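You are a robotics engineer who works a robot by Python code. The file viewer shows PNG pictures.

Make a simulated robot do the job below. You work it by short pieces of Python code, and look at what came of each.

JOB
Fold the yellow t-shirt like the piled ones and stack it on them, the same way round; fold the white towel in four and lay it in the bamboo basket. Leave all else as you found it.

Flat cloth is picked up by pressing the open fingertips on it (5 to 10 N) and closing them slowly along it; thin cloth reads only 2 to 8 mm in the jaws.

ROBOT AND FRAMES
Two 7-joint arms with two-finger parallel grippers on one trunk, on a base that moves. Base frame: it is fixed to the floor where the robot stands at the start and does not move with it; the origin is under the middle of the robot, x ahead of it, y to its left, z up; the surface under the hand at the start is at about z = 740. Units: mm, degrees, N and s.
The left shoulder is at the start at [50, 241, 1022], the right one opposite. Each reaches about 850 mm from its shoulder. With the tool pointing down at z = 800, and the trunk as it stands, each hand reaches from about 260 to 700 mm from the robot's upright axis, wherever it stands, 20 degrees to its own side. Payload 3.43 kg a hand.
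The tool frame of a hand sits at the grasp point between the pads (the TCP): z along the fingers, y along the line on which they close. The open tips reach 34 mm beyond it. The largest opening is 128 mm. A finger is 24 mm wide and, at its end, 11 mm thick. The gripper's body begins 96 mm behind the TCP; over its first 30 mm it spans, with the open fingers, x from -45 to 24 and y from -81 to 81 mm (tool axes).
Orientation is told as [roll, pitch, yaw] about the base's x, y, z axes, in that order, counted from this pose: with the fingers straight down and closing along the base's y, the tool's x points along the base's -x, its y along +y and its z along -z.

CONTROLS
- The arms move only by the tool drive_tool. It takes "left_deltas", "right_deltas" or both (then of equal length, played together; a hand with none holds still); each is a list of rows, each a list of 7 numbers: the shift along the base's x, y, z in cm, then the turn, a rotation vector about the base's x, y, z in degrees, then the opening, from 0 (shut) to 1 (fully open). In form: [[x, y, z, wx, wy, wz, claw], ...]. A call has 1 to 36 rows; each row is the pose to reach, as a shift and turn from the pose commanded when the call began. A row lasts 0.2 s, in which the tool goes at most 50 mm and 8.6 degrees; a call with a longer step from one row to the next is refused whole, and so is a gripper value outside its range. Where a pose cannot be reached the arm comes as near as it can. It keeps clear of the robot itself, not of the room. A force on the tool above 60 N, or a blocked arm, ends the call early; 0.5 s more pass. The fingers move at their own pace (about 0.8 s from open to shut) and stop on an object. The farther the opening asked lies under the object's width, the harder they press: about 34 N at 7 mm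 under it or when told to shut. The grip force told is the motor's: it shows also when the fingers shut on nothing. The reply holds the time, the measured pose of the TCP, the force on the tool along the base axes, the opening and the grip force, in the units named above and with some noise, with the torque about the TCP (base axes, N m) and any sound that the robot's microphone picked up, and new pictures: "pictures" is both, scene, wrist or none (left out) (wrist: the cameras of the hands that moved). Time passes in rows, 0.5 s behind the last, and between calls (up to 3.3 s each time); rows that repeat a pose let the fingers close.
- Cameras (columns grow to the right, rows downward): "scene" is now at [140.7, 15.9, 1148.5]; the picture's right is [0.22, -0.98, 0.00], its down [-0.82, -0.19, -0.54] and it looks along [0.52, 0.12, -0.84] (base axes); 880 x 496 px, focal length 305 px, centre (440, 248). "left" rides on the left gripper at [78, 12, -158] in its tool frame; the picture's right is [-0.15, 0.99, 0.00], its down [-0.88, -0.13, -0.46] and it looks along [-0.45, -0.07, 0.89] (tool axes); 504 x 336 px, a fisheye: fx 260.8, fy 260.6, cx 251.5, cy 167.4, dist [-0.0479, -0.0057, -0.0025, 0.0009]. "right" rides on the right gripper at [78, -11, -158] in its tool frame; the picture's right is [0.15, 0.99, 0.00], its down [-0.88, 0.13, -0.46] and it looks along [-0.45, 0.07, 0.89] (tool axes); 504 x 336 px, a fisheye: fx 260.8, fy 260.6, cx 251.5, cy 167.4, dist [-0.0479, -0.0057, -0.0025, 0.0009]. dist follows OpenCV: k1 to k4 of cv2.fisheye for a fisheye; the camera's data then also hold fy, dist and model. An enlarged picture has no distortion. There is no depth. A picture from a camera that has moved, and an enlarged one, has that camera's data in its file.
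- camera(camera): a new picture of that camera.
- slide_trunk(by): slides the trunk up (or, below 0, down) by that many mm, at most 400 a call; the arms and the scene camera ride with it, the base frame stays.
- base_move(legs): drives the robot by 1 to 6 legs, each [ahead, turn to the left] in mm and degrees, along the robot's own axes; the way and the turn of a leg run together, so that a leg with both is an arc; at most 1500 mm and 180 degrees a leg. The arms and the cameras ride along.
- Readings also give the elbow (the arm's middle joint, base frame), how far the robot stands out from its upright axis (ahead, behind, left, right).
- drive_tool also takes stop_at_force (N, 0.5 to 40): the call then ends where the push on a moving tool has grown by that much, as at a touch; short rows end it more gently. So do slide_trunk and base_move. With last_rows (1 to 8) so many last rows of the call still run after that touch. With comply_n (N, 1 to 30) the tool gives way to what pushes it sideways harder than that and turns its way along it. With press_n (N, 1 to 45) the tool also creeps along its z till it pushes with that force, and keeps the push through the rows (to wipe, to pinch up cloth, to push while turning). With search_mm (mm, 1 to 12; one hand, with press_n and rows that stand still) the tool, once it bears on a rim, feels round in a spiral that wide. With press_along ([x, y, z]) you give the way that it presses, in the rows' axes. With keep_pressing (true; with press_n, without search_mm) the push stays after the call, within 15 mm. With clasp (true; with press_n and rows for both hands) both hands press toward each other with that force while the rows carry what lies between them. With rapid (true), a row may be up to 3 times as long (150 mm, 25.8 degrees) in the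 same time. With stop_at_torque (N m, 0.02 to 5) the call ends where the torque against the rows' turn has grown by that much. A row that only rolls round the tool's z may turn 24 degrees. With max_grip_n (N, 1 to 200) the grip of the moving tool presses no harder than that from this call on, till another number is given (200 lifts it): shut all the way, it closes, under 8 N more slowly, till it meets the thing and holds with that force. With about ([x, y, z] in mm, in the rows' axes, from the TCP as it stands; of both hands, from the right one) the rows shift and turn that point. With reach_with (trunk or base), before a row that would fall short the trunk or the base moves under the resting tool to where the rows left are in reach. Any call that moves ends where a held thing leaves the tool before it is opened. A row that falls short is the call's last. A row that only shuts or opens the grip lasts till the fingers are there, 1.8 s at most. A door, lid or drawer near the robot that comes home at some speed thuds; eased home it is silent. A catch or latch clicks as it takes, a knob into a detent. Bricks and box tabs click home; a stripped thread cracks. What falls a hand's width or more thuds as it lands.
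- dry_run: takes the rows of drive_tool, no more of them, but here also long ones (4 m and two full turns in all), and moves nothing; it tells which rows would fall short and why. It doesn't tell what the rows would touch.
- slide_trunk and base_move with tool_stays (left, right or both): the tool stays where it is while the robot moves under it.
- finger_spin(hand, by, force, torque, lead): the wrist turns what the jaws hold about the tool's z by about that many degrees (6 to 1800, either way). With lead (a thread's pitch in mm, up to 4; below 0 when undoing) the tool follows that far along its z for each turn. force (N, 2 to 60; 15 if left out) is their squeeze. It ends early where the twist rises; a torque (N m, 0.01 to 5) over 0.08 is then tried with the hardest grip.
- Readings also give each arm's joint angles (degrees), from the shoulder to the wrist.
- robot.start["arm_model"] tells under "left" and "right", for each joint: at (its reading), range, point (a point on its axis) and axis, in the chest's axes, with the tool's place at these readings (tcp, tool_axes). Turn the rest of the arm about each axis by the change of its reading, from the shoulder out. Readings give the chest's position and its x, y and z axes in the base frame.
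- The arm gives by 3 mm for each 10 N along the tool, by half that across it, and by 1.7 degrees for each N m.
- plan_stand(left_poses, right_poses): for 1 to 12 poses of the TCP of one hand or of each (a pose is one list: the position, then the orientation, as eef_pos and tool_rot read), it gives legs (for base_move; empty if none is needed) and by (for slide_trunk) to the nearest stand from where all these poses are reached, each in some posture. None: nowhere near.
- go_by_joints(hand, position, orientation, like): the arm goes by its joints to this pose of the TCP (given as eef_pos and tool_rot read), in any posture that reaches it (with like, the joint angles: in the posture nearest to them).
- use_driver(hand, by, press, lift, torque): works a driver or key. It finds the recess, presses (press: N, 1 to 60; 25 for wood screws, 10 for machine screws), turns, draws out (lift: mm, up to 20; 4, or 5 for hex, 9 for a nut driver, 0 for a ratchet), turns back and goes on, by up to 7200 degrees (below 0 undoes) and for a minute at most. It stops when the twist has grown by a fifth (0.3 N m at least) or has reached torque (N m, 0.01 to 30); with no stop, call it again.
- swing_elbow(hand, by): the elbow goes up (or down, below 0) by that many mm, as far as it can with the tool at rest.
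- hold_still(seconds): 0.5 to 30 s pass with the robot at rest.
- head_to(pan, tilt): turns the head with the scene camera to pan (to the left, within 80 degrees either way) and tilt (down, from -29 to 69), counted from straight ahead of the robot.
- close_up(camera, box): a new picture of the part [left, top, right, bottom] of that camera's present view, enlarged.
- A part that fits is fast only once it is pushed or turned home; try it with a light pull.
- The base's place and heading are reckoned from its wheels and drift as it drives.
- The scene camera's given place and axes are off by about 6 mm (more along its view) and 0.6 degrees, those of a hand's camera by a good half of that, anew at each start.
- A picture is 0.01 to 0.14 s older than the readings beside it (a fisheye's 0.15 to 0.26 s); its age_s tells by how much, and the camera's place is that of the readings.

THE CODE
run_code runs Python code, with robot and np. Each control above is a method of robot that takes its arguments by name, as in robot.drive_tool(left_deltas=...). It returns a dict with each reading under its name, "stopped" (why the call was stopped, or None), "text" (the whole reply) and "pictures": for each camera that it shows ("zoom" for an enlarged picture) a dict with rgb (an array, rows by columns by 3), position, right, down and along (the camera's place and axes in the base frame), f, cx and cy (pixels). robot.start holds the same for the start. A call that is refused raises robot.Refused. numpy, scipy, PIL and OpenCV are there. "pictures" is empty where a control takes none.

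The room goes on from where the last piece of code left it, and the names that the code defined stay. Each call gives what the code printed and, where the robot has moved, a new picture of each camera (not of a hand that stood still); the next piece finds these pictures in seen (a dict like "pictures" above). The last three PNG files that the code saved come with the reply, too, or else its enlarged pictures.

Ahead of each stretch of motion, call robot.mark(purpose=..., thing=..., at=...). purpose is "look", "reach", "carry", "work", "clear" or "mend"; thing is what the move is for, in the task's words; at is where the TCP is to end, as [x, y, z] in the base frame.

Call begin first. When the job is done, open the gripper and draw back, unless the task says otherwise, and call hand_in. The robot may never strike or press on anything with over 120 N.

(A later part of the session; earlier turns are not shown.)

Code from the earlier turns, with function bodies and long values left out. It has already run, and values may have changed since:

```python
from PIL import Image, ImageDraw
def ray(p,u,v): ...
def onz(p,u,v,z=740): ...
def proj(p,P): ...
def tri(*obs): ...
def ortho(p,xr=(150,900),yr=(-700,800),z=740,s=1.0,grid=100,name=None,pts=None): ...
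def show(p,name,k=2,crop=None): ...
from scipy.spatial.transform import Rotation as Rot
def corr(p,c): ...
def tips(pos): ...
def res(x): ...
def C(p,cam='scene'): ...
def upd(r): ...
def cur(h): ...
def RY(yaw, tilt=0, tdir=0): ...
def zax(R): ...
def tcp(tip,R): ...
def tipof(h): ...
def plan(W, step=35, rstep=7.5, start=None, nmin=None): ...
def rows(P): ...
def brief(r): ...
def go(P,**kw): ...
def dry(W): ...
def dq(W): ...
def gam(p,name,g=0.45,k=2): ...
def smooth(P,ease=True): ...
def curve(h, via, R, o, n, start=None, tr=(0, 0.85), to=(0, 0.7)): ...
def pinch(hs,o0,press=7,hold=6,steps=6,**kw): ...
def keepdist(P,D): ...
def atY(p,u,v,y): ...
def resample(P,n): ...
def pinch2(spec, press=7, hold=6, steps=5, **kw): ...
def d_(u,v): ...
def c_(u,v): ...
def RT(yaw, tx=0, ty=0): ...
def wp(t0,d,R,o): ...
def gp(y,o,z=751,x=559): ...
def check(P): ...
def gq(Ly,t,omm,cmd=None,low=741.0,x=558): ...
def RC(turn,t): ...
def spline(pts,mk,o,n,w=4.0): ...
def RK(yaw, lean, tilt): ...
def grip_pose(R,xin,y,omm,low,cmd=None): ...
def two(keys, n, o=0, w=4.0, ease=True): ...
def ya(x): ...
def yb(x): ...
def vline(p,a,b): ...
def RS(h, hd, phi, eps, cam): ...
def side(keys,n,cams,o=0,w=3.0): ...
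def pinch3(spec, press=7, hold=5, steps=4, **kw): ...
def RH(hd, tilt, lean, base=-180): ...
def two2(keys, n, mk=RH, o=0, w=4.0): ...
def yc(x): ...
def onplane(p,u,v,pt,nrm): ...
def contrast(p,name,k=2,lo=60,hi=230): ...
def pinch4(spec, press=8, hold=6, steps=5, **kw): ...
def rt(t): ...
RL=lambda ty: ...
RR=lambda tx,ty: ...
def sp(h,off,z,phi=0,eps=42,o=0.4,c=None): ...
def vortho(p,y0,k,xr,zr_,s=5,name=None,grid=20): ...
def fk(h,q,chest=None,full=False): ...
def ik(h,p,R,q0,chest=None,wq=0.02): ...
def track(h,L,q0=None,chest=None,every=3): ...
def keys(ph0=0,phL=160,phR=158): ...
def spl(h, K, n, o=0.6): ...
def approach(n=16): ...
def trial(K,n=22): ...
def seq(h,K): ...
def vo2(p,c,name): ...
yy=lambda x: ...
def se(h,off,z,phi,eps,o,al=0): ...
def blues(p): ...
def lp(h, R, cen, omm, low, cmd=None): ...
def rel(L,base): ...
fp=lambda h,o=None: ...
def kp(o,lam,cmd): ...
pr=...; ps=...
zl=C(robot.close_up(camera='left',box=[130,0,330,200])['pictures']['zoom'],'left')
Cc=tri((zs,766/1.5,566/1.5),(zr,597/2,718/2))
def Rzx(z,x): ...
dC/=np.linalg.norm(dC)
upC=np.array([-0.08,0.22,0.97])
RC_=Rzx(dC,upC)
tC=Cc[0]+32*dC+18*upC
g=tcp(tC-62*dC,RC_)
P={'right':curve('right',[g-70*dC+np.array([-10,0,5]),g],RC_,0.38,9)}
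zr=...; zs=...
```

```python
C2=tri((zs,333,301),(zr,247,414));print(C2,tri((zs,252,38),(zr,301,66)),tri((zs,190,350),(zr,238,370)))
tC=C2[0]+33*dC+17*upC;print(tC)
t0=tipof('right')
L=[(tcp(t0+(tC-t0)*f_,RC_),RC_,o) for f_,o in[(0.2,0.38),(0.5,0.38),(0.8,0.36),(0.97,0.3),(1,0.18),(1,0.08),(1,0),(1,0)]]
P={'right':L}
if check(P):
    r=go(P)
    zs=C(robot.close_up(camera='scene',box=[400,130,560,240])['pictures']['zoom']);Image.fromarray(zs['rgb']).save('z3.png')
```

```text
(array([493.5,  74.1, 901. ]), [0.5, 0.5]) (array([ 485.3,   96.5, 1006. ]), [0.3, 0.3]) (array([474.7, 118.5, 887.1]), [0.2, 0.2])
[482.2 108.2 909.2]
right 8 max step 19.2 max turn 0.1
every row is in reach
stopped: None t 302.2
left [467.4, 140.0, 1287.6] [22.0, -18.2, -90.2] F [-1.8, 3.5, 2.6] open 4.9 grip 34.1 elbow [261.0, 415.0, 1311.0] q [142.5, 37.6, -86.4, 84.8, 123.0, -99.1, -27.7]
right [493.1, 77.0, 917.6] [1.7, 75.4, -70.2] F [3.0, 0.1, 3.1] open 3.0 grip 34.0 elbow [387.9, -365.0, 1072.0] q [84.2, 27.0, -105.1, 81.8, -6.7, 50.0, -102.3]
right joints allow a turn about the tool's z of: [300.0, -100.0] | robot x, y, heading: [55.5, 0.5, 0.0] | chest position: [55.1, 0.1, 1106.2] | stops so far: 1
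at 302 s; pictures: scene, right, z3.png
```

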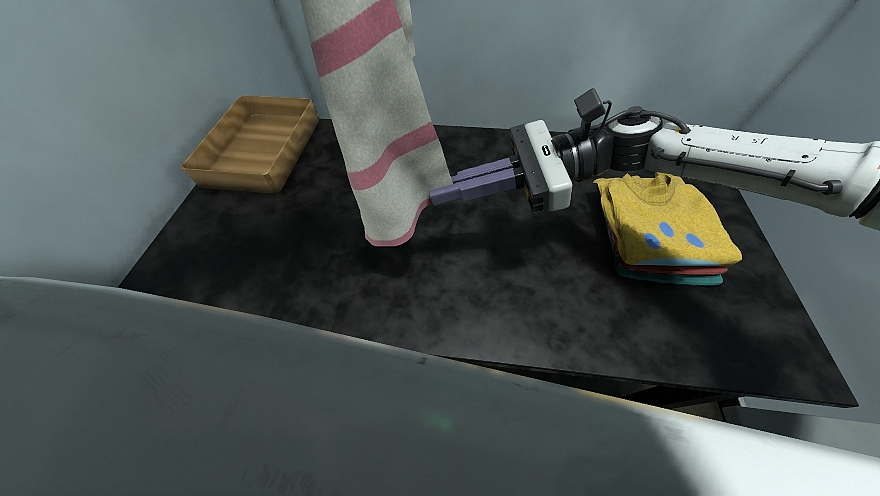

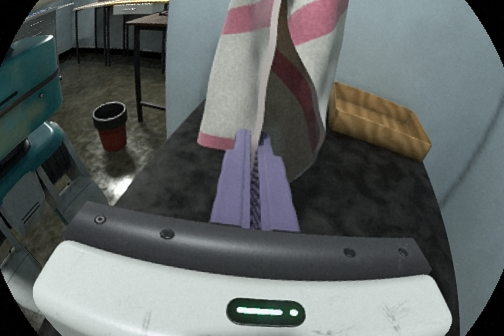

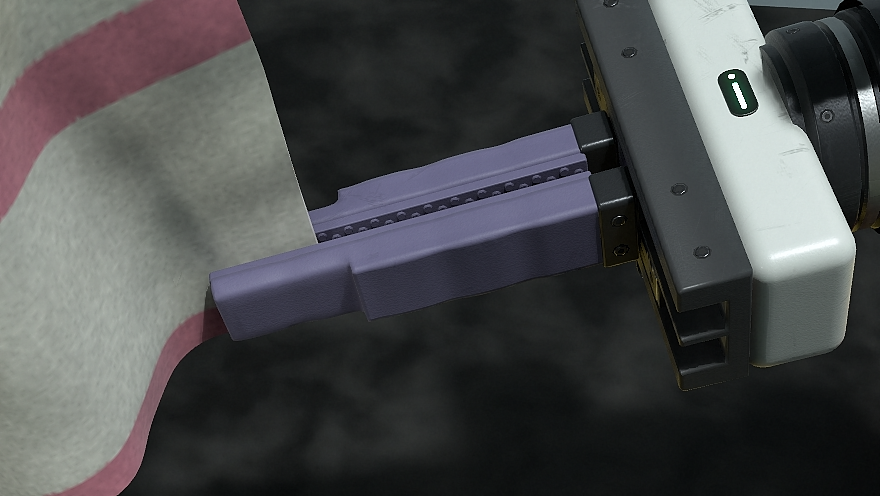

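```python
tl=tipof('left');tr_=tipof('right');M0=(tl+tr_)/2;r0=np.linalg.norm(tl-tr_)/2
a0=np.arctan2(tl[1]-tr_[1],tl[2]-tr_[2]);print(M0,r0,np.degrees(a0))
RL0=cur('left')[1];RR0=cur('right')[1];RL1=RT(-90,4,-72);RR1=RT(-90,25,8)
n=25;P={'left':[],'right':[]}
for k in range(1,n+1):
    t=k/n;e=0.55*t+0.45*(3*t*t-2*t**3);al=a0+(np.radians(158)-a0)*e
    M=M0+np.array([0,-5,38])*e;rr=r0-8*min(1,3*e)
    v=rr*np.array([0,np.sin(al),np.cos(al)])
    Ra=Rot.from_rotvec((RL1*RL0.inv()).as_rotvec()*e**1.5)*RL0;Rb=Rot.from_rotvec((RR1*RR0.inv()).as_rotvec()*min(1,e*1.3))*RR0
    P['left'].append((tcp(M+v,Ra),Ra,0));P['right'].append((tcp(M-v,Rb),Rb,0))
print(P['left'][-1][0],P['right'][-1][0])
if check(P):
    robot.mark(purpose='mend',thing='white towel',at=[float(v) for v in P['left'][-1][0]])
    r=go(P)
    ps=C(robot.camera(camera='scene')['pictures']['scene']);show(ps,'s.png',2)
```

```text
[ 481.5  119.2 1083.3] 174.65658460454316 3.582187753648404
[479.1 208.9 977.3] [ 467.1   47.5 1306.4]
left 25 max step 21.2 max turn 3.3
right 25 max step 24.7 max turn 4.9
every row is in reach
stopped: None t 308.0
left [479.2, 208.5, 981.2] [4.7, -72.6, -90.2] F [-1.2, 0.7, 11.6] open 5.1 grip 34.3 elbow [186.0, 541.0, 1106.0] q [91.9, 78.6, -102.5, 103.8, 163.7, -58.4, -93.1]
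right [465.6, 48.4, 1302.0] [24.5, 7.6, -90.0] F [1.4, 2.1, -8.3] open 3.0 grip 33.6 elbow [248.0, -222.0, 1383.0] q [153.4, 0.1, -101.3, 59.1, -47.7, 95.1, -27.4]
left joints allow a turn about the tool's z of: [80.0, -260.0] | right joints allow a turn about the tool's z of: [210.0, -150.0] | robot x, y, heading: [55.5, 0.5, 0.0] | chest position: [55.0, 0.0, 1107.9] | stops so far: 1
at 308 s; pictures: scene, right, left, s.png
```

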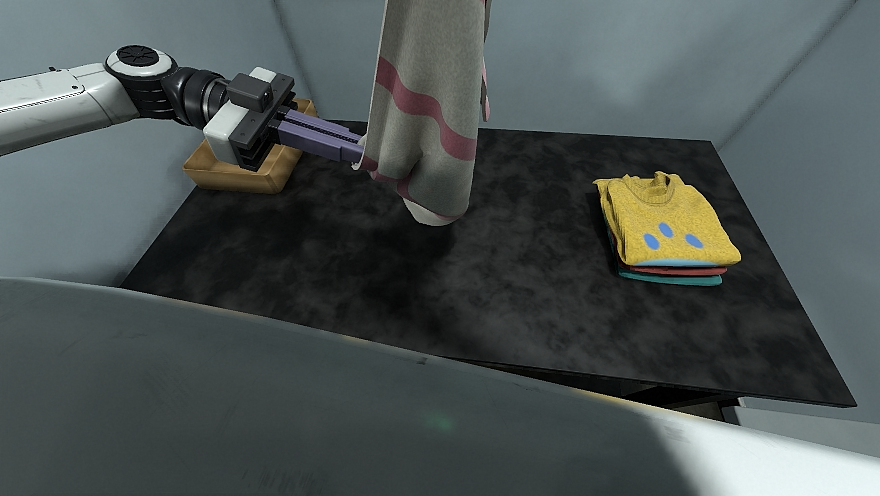

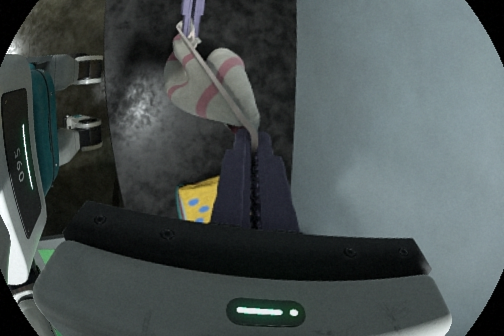

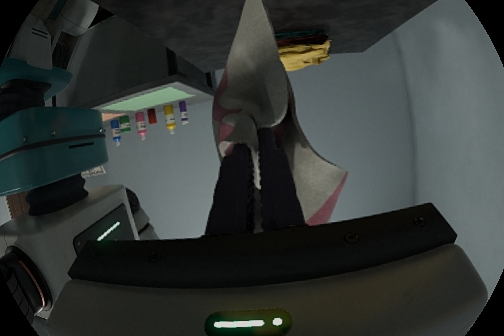

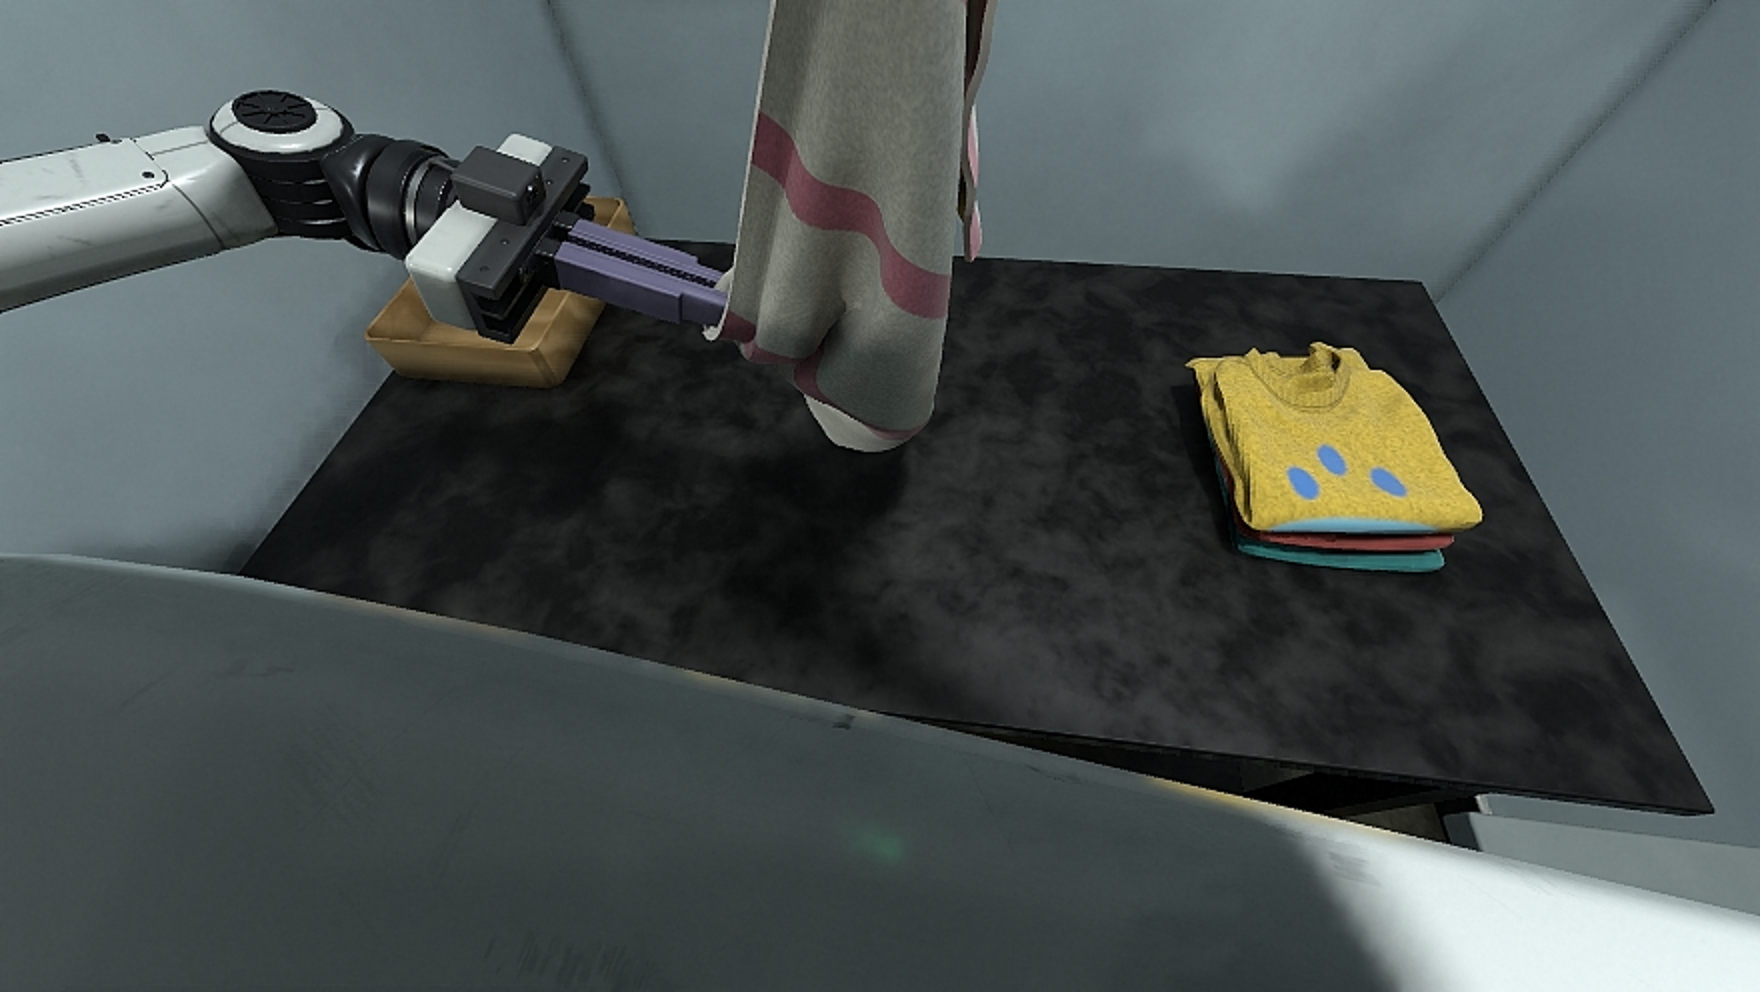

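```python
base=P['left'][-1];p0=base[0];RLc=base[1];zl_=zax(RLc)
L=[(p0+np.array([0,0,4]),RLc,0.14),(p0-6*zl_+np.array([0,0,6]),RLc,0.26),(p0-24*zl_+np.array([0,0,3]),RLc,0.34),(p0-50*zl_+np.array([0,0,-8]),RLc,0.4),(p0-76*zl_+np.array([0,0,-24]),RLc,0.42),(p0-92*zl_+np.array([0,0,-40]),RLc,0.42)]
robot.mark(purpose='mend',thing='white towel',at=[float(v) for v in L[-1][0]])
r=upd(robot.drive_tool(left_deltas=rel(L,base)));brief(r)
```

```text
stopped: None t 310.2
left [472.5, 296.4, 965.9] [3.8, -72.2, -89.4] F [-0.4, 1.6, 3.8] open 54.5 grip 0.1 elbow [162.0, 546.0, 1102.0] q [88.2, 82.9, -100.6, 91.9, 164.2, -73.6, -99.3]
right [466.4, 47.4, 1305.5] [25.1, 8.2, -89.8] F [1.1, 0.0, 0.4] open 2.9 grip 34.3 elbow [246.0, -225.0, 1384.0] q [153.6, 0.7, -101.3, 59.5, -47.8, 94.4, -27.5]
left joints allow a turn about the tool's z of: [70.0, -270.0] | robot x, y, heading: [55.5, 0.5, 0.0] | chest position: [55.0, 0.1, 1107.9] | stops so far: 1
at 310 s; pictures: scene, right, left
```

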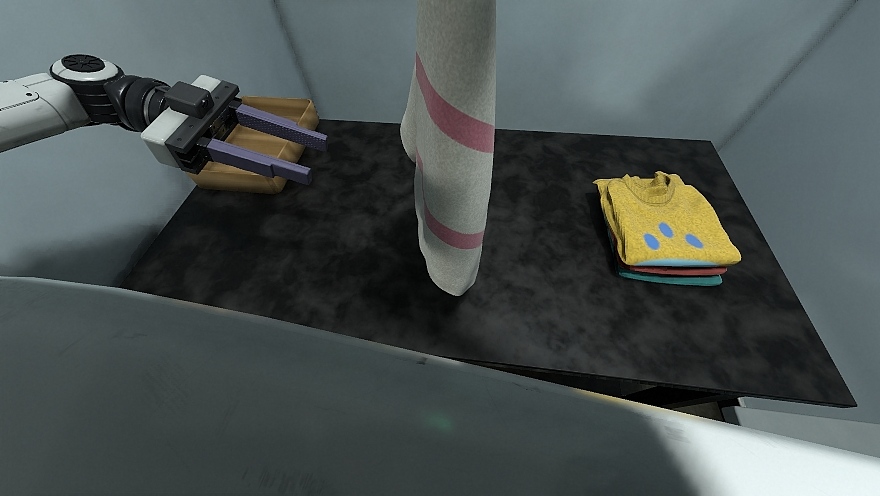

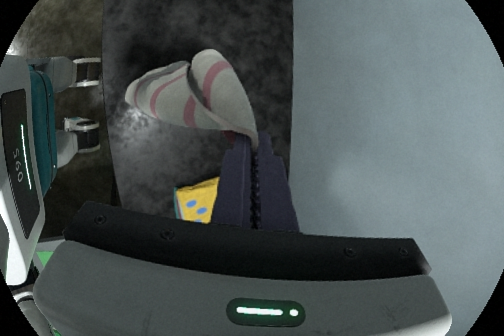

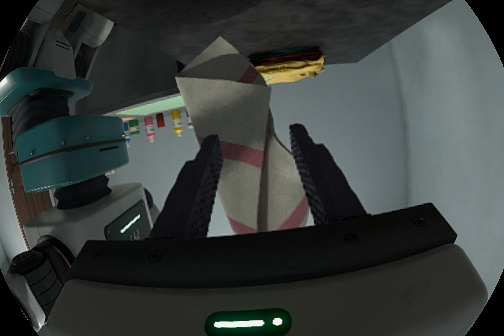

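```python
zs=C(robot.close_up(camera='scene',box=[300,60,560,280])['pictures']['zoom']);Image.fromarray(zs['rgb']).resize((1320,744),Image.BICUBIC).save('z3.png')
zl=C(robot.close_up(camera='left',box=[160,0,360,200])['pictures']['zoom'],'left');Image.fromarray(zl['rgb']).resize((1008,1008),Image.BICUBIC).save('z1.png')
zr=C(robot.close_up(camera='right',box=[140,0,320,180])['pictures']['zoom'],'right');Image.fromarray(zr['rgb']).resize((1008,1008),Image.BICUBIC).save('z2.png')
```

```text
at 313 s; pictures: z3.png, z1.png, z2.png
```

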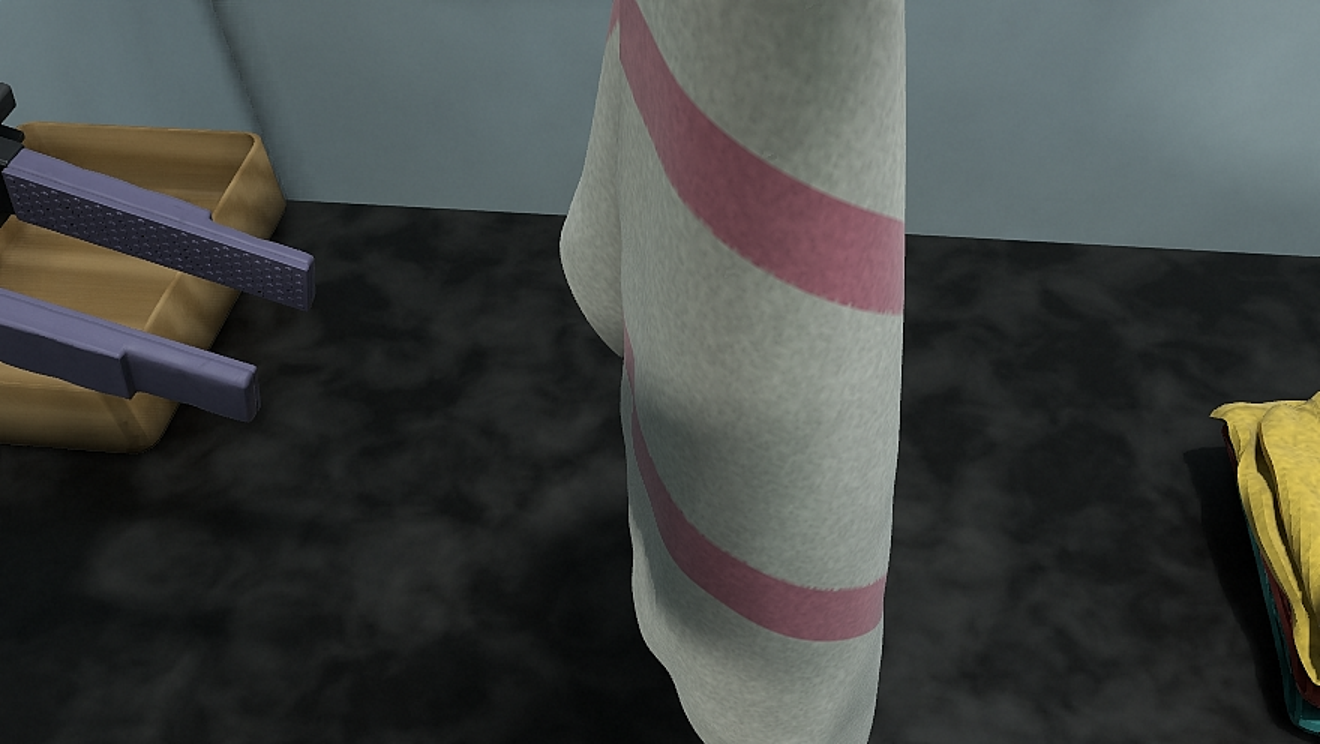

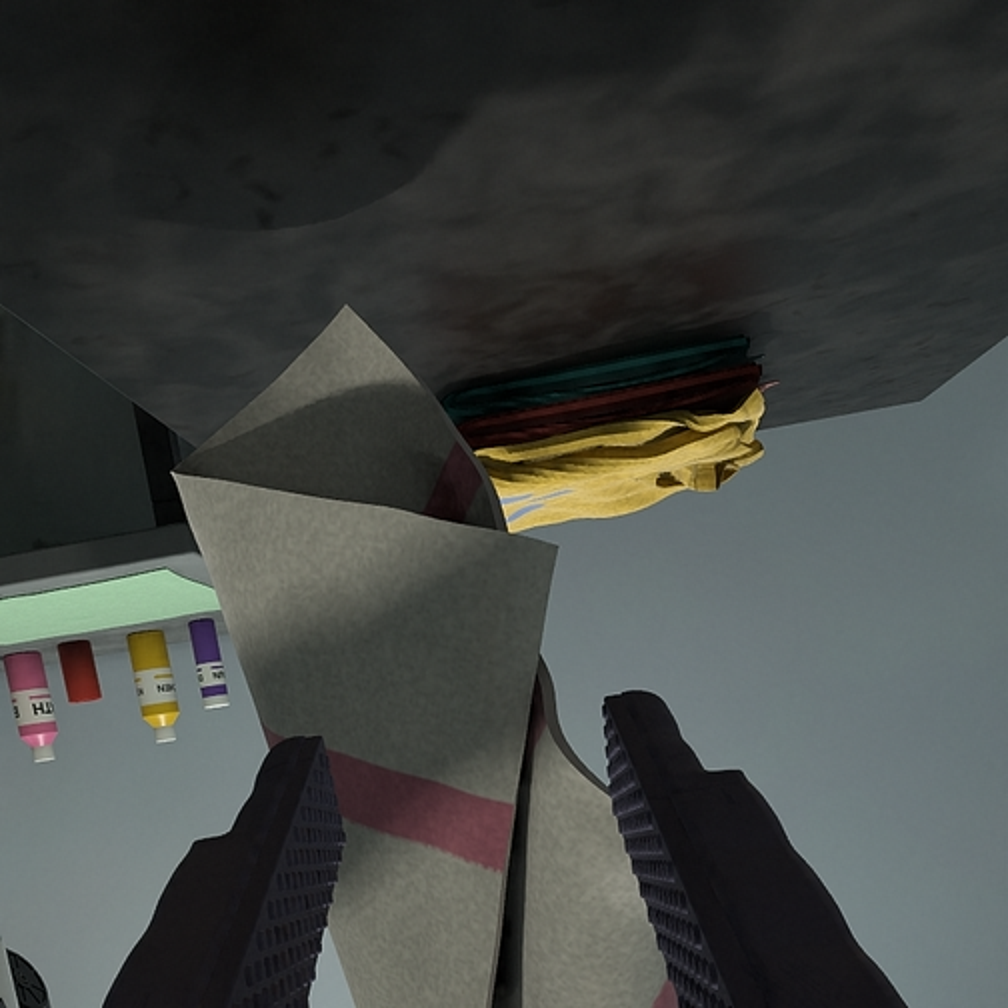

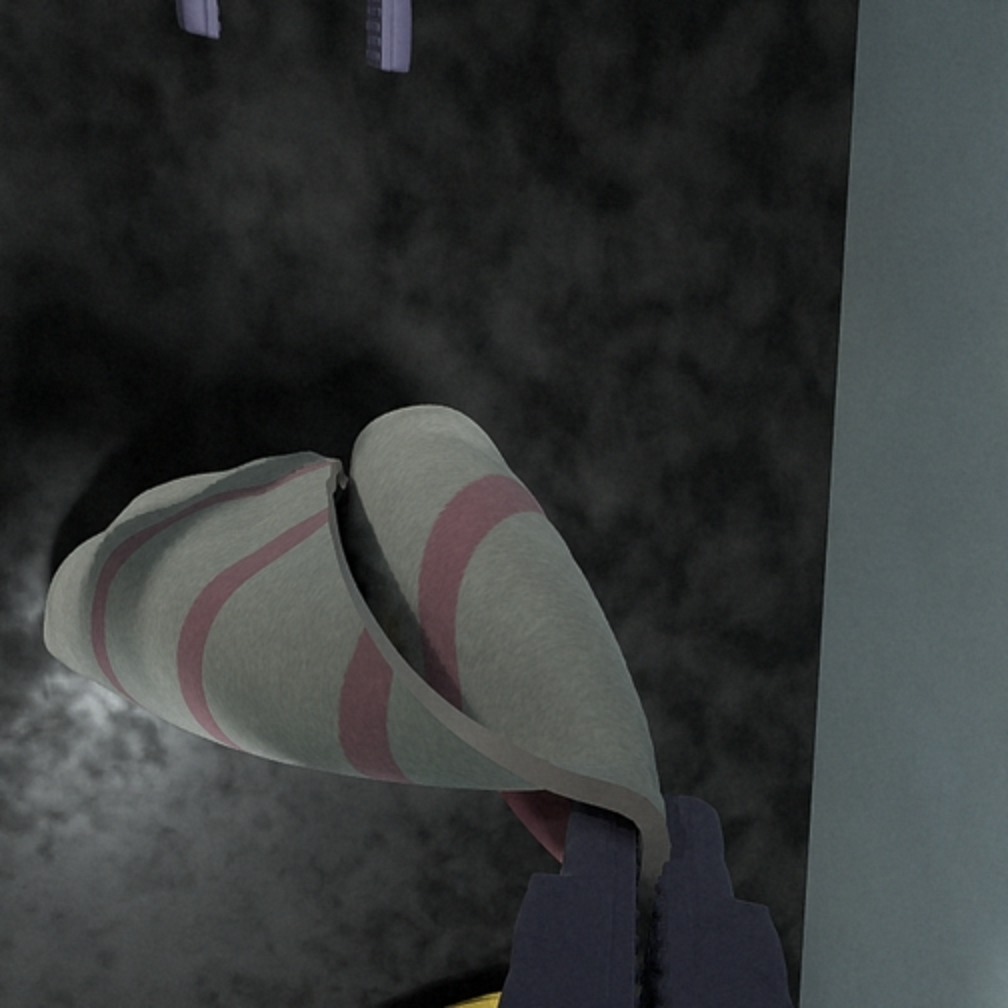

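```python
Ac=tri((zl,557/2,545/2),(zr,343/2,484/2));print('A',Ac)
print('stripe1',tri((zl,510/2,838/2),(zr,332/2,462/2)))
print('near bottom',tri((zl,173/2,470/2),(zr,48/2,640/2)))
print('mid edge',tri((zl,400/2,510/2),(zr,250/2,463/2)))
print(tipof('right'),zl['position'])
print('B', ray(zl,347/2,305/2))
```

```text
A (array([513.6, 121.8, 895.6]), [7.4, 7.4])
stripe1 (array([486.4, 125.7, 990.2]), [4.4, 4.4])
near bottom (array([381.4,  37.8, 833.5]), [2.3, 2.3])
mid edge (array([469.5, 125.8, 878.6]), [1.7, 1.7])
[ 480.8   51.8 1275. ] [469.3 468.2 941.5]
B (array([469.3, 468.2, 941.5]), array([-0. , -0.9, -0.3]))
at 313 s; pictures: none, as the robot has not moved
```

```python
zl=C(robot.close_up(camera='left',box=[215,40,315,160])['pictures']['zoom'],'left');Image.fromarray(zl['rgb']).resize((1008,1008),Image.BICUBIC).save('z1.png')
zr=C(robot.close_up(camera='right',box=[165,40,235,110])['pictures']['zoom'],'right');I=Image.fromarray(zr['rgb']).resize((1008,1008),Image.BICUBIC);I.save('z2.png')
zs=C(robot.close_up(camera='scene',box=[380,130,520,310])['pictures']['zoom']);Image.fromarray(zs['rgb']).resize((1320,744),Image.BICUBIC).save('z3.png')
```

```text
at 317 s; pictures: z1.png, z2.png, z3.png
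```

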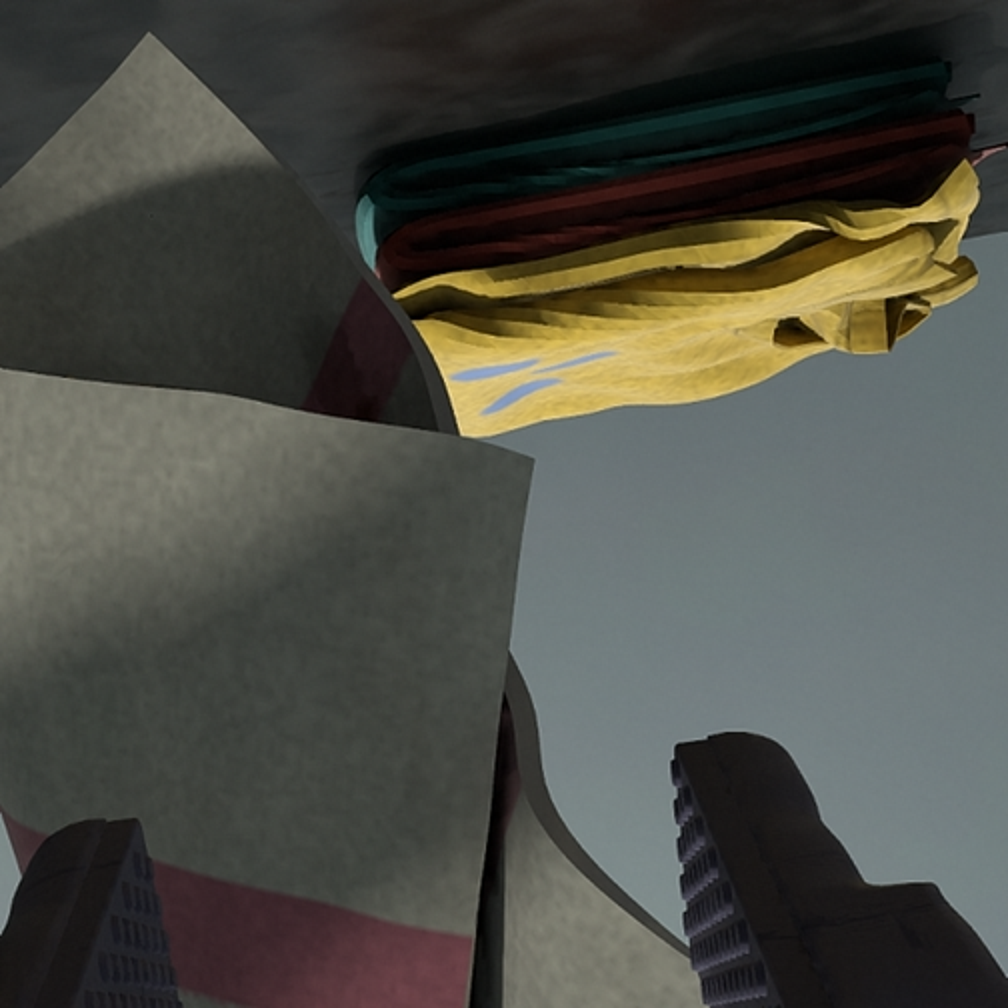

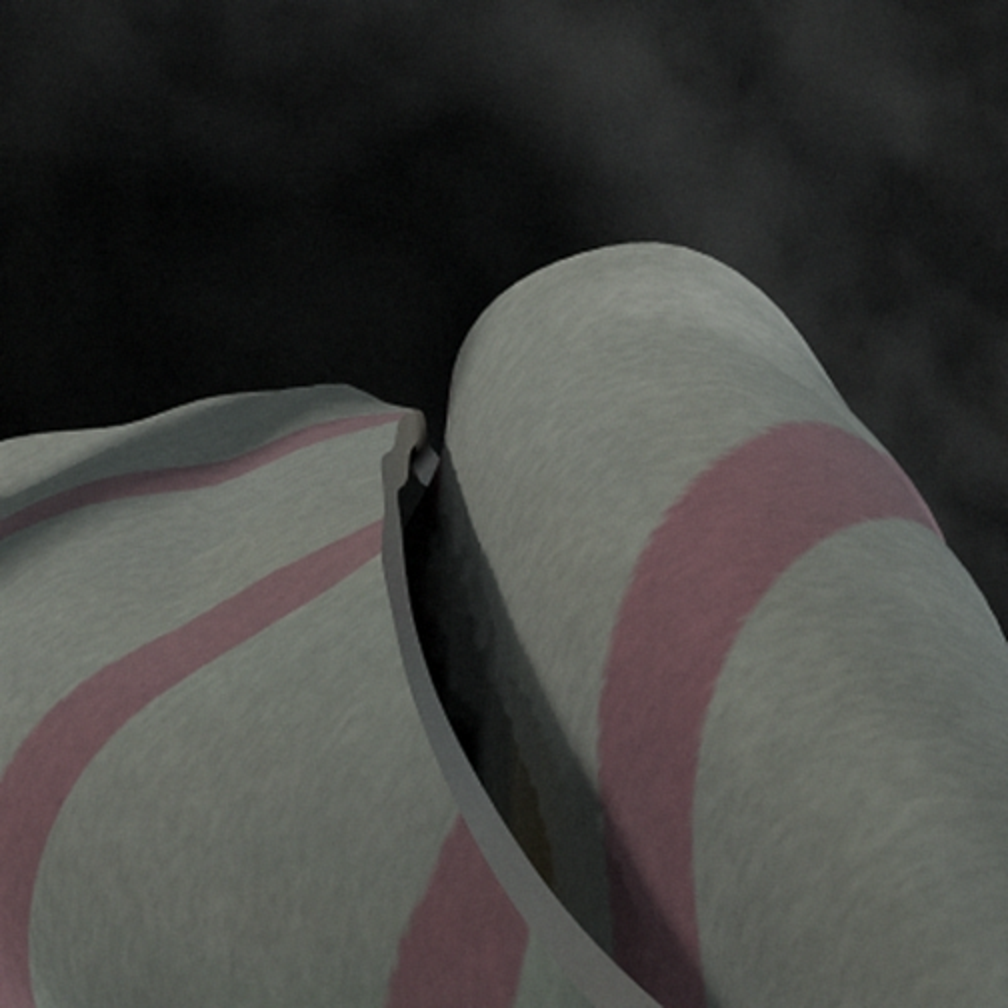

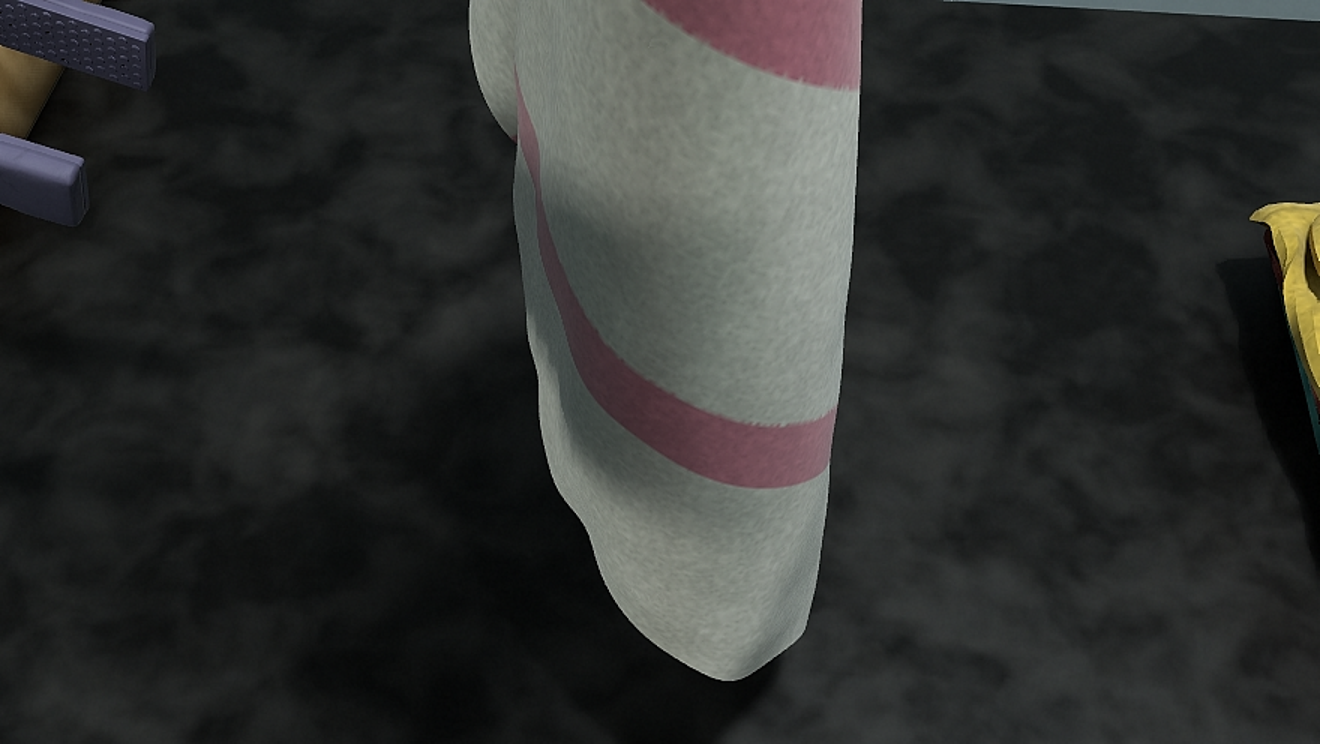

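```python
Ac=tri((zl,534/2,459/2),(zr,425/2,480/2));print('A',Ac)
print('stripe1',tri((zl,472/2,938/2),(zr,410/2,413/2)))
print('mid edge',tri((zl,235/2,395/2),(zr,345/2,386/2)),tri((zl,380/2,422/2),(zr,345/2,386/2)))
for uv in[(345,386),(200,395),(100,430)]:print([onz(zr,uv[0]/2,uv[1]/2,z).round() for z in(875,885)])
print([onz(zr,uv[0]/2,uv[1]/2,1010).round() for uv in[(460,350),(650,242),(830,380)]])
```

```text
A (array([512.9, 115. , 895.2]), [0.1, 0.1])
stripe1 (array([490.4, 122.3, 977.6]), [1.8, 1.8])
mid edge (array([481.6, 130.2, 883.1]), [19.6, 19.6]) (array([493.1, 128.8, 888.3]), [7.3, 7.3])
[array([503., 130., 875.]), array([501., 129., 885.])]
[array([478., 125., 875.]), array([477., 125., 885.])]
[array([461., 118., 875.]), array([460., 118., 885.])]
[array([ 492.,  130., 1010.]), array([ 519.,  147., 1010.]), array([ 546.,  132., 1010.])]
at 317 s; pictures: none, as the robot has not moved
```

```python
RR2=RT(-20,25,8);gR=tcp((510,66,1275),RR2)
hh=np.radians(-105);dA=np.array([np.cos(hh)*0.966,np.sin(hh)*0.966,-0.26]);RL2=Rzx(dA,(0,0,-1))
gL=tcp((495,215,930),RL2)
P={'right':curve('right',[gR],RR2,0,12,tr=(0,1)),'left':curve('left',[gL],RL2,0.4,12)}
if check(P):
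    robot.mark(purpose='reach',thing='white towel',at=[float(v) for v in gL])
    r=go(P)
```

```text
right 12 max step 3.3 max turn 5.8
left 12 max step 6.6 max turn 1.9
every row is in reach
stopped: None t 322.5
left [504.3, 246.5, 939.6] [0.6, -74.7, -105.8] F [-1.7, 2.5, 2.9] open 51.5 grip 0.1 elbow [271.0, 499.0, 1058.0] q [72.6, 59.9, -82.9, 70.2, 158.6, -91.9, -101.6]
right [496.1, 61.5, 1306.3] [16.9, -20.2, -24.6] F [0.6, -1.7, 0.8] open 2.9 grip 34.0 elbow [277.0, -196.0, 1363.0] q [146.3, -4.7, -93.7, 48.5, -58.0, 99.6, -99.9]
left joints allow a turn about the tool's z of: [80.0, -270.0] | right joints allow a turn about the tool's z of: [290.0, -70.0] | robot x, y, heading: [55.5, 0.5, 0.0] | chest position: [55.1, 0.1, 1107.5] | stops so far: 1
at 323 s; pictures: scene, right, left
```

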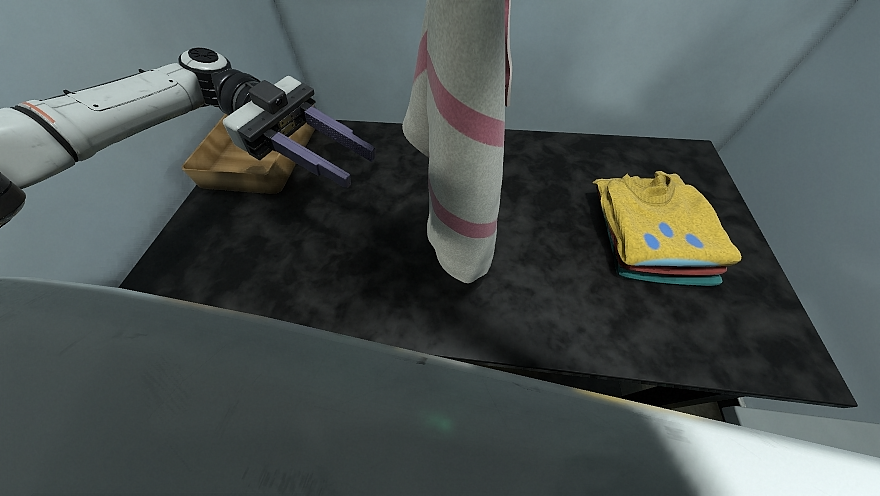

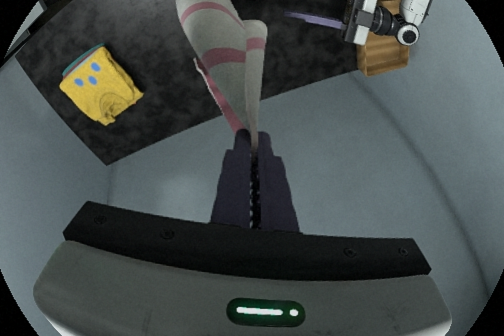

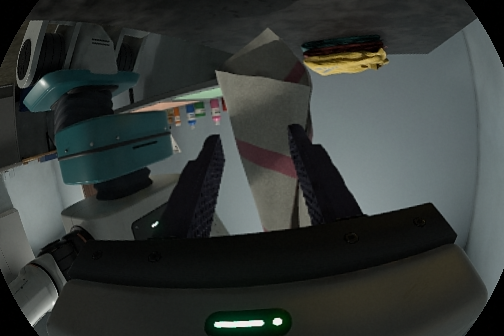

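```python
zs=C(robot.close_up(camera='scene',box=[330,100,560,290])['pictures']['zoom']);Image.fromarray(zs['rgb']).resize((1320,744),Image.BICUBIC).save('z3.png')
zl=C(robot.close_up(camera='left',box=[160,0,360,200])['pictures']['zoom'],'left');Image.fromarray(zl['rgb']).resize((1008,1008),Image.BICUBIC).save('z1.png')
```

```text
at 324 s; pictures: z3.png, z1.png
```

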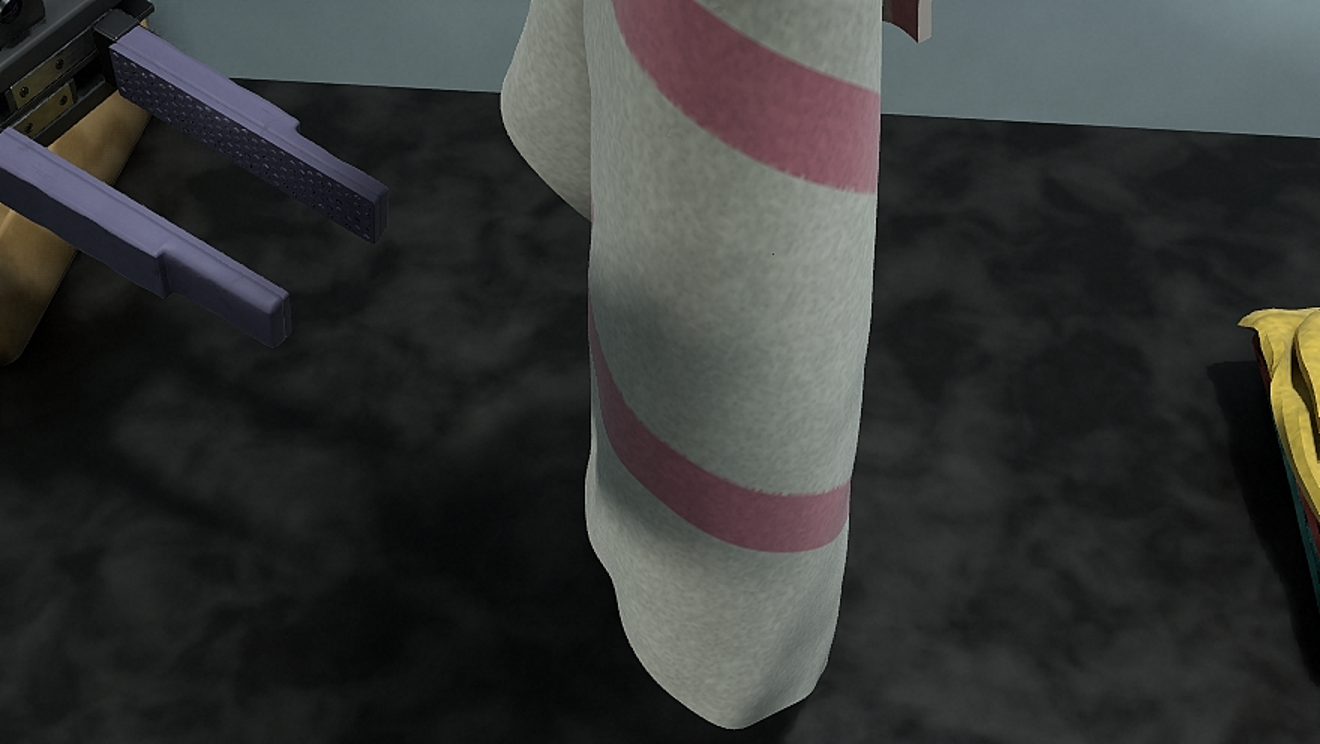

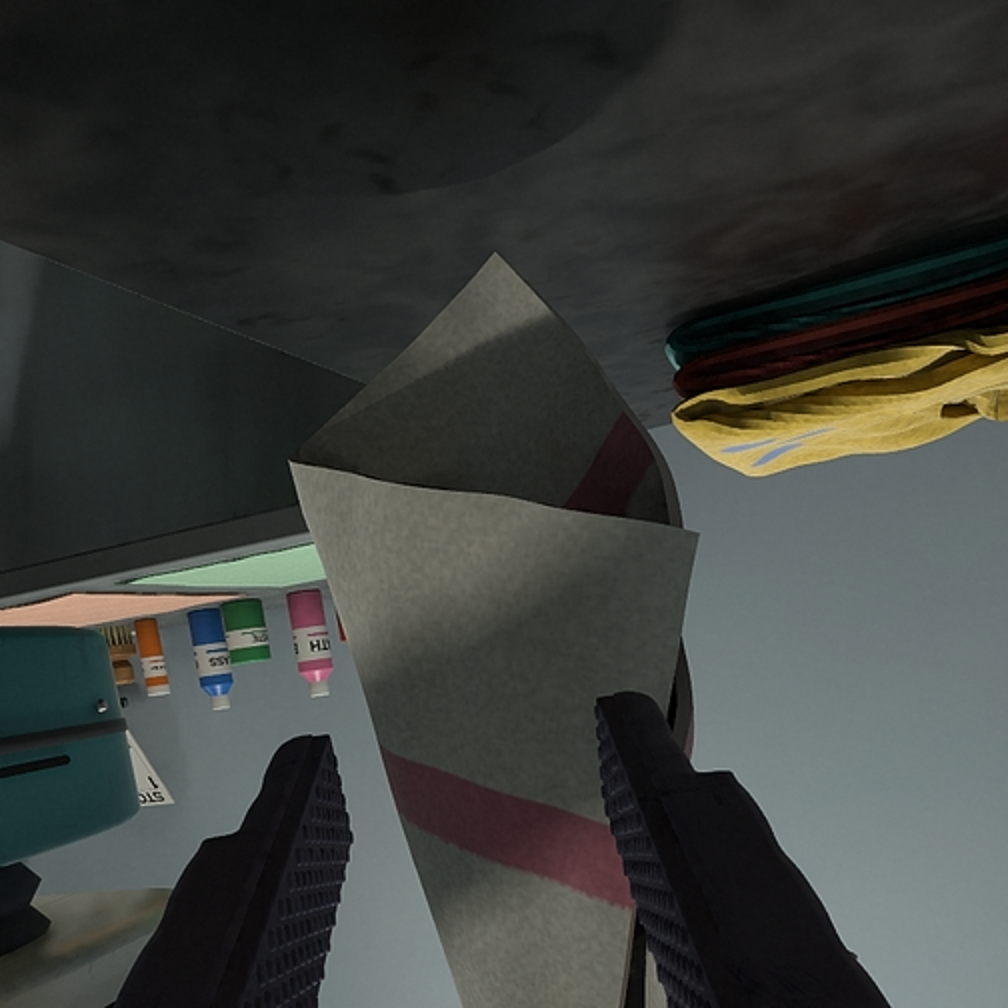

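```python
t0=tipof('right');R0_=cur('right')[1];n=14;L=[]
for k in range(1,n+1):
    t=k/n;e=0.55*t+0.45*(3*t*t-2*t**3)
    R=Rot.from_euler('z',78*e,degrees=True)*RT(-20-35*e,25,8)
    L.append((tcp(t0+(np.array([480,72,1272])-t0)*e,R),R,0))
gL=tcp((462,208,928),RL2)
P={'right':L,'left':curve('left',[gL],RL2,0.4,n)}
if check(P):
    r=go(P)
```

```text
right 14 max step 1.7 max turn 4.3
left 14 max step 3.0 max turn 0.0
every row is in reach
stopped: None t 326.9
left [470.1, 240.1, 936.1] [-1.0, -75.0, -104.2] F [-1.3, 2.0, 0.9] open 51.5 grip 0.0 elbow [238.0, 515.0, 1044.0] q [62.0, 65.2, -70.8, 80.9, 154.7, -88.6, -97.9]
right [481.1, 57.4, 1302.3] [25.0, -7.4, 19.4] F [1.6, 0.6, 0.7] open 3.0 grip 33.9 elbow [328.0, -212.0, 1322.0] q [133.3, -1.7, -79.2, 36.3, -48.2, 108.0, -141.5]
left joints allow a turn about the tool's z of: [80.0, -270.0] | right joints allow a turn about the tool's z of: [330.0, -30.0] | robot x, y, heading: [55.5, 0.5, 0.0] | chest position: [55.1, 0.3, 1107.2] | stops so far: 1
at 327 s; pictures: scene, right, left
```

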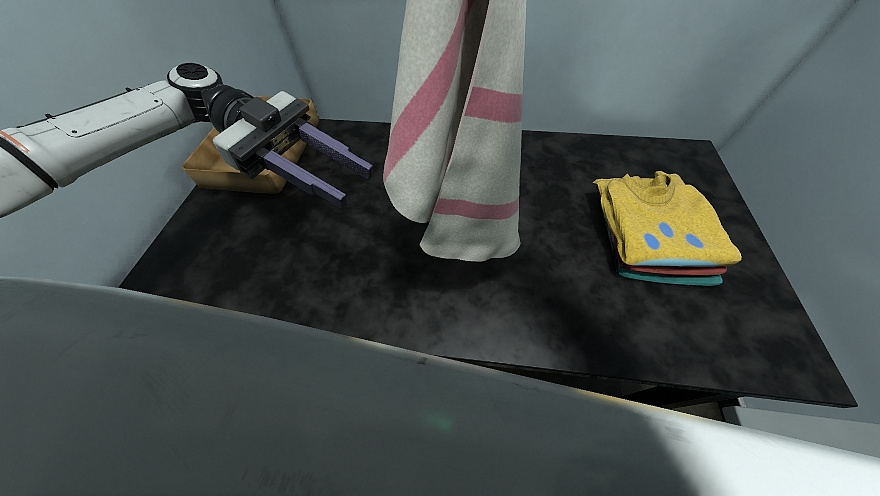

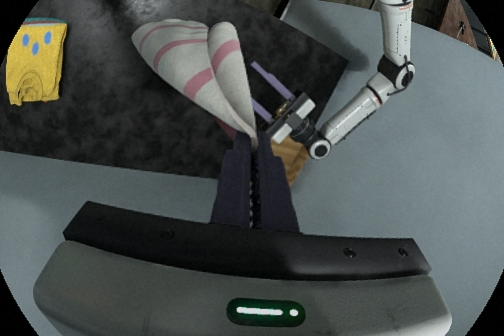

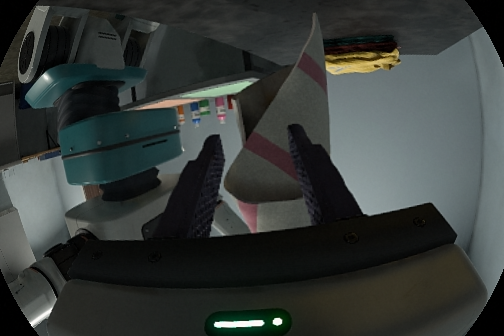

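```python
zs=C(robot.close_up(camera='scene',box=[330,100,560,290])['pictures']['zoom']);Image.fromarray(zs['rgb']).resize((1320,744),Image.BICUBIC).save('z3.png')
zl=C(robot.close_up(camera='left',box=[160,0,360,200])['pictures']['zoom'],'left');Image.fromarray(zl['rgb']).resize((1008,1008),Image.BICUBIC).save('z1.png')
```

```text
at 329 s; pictures: z3.png, z1.png
```

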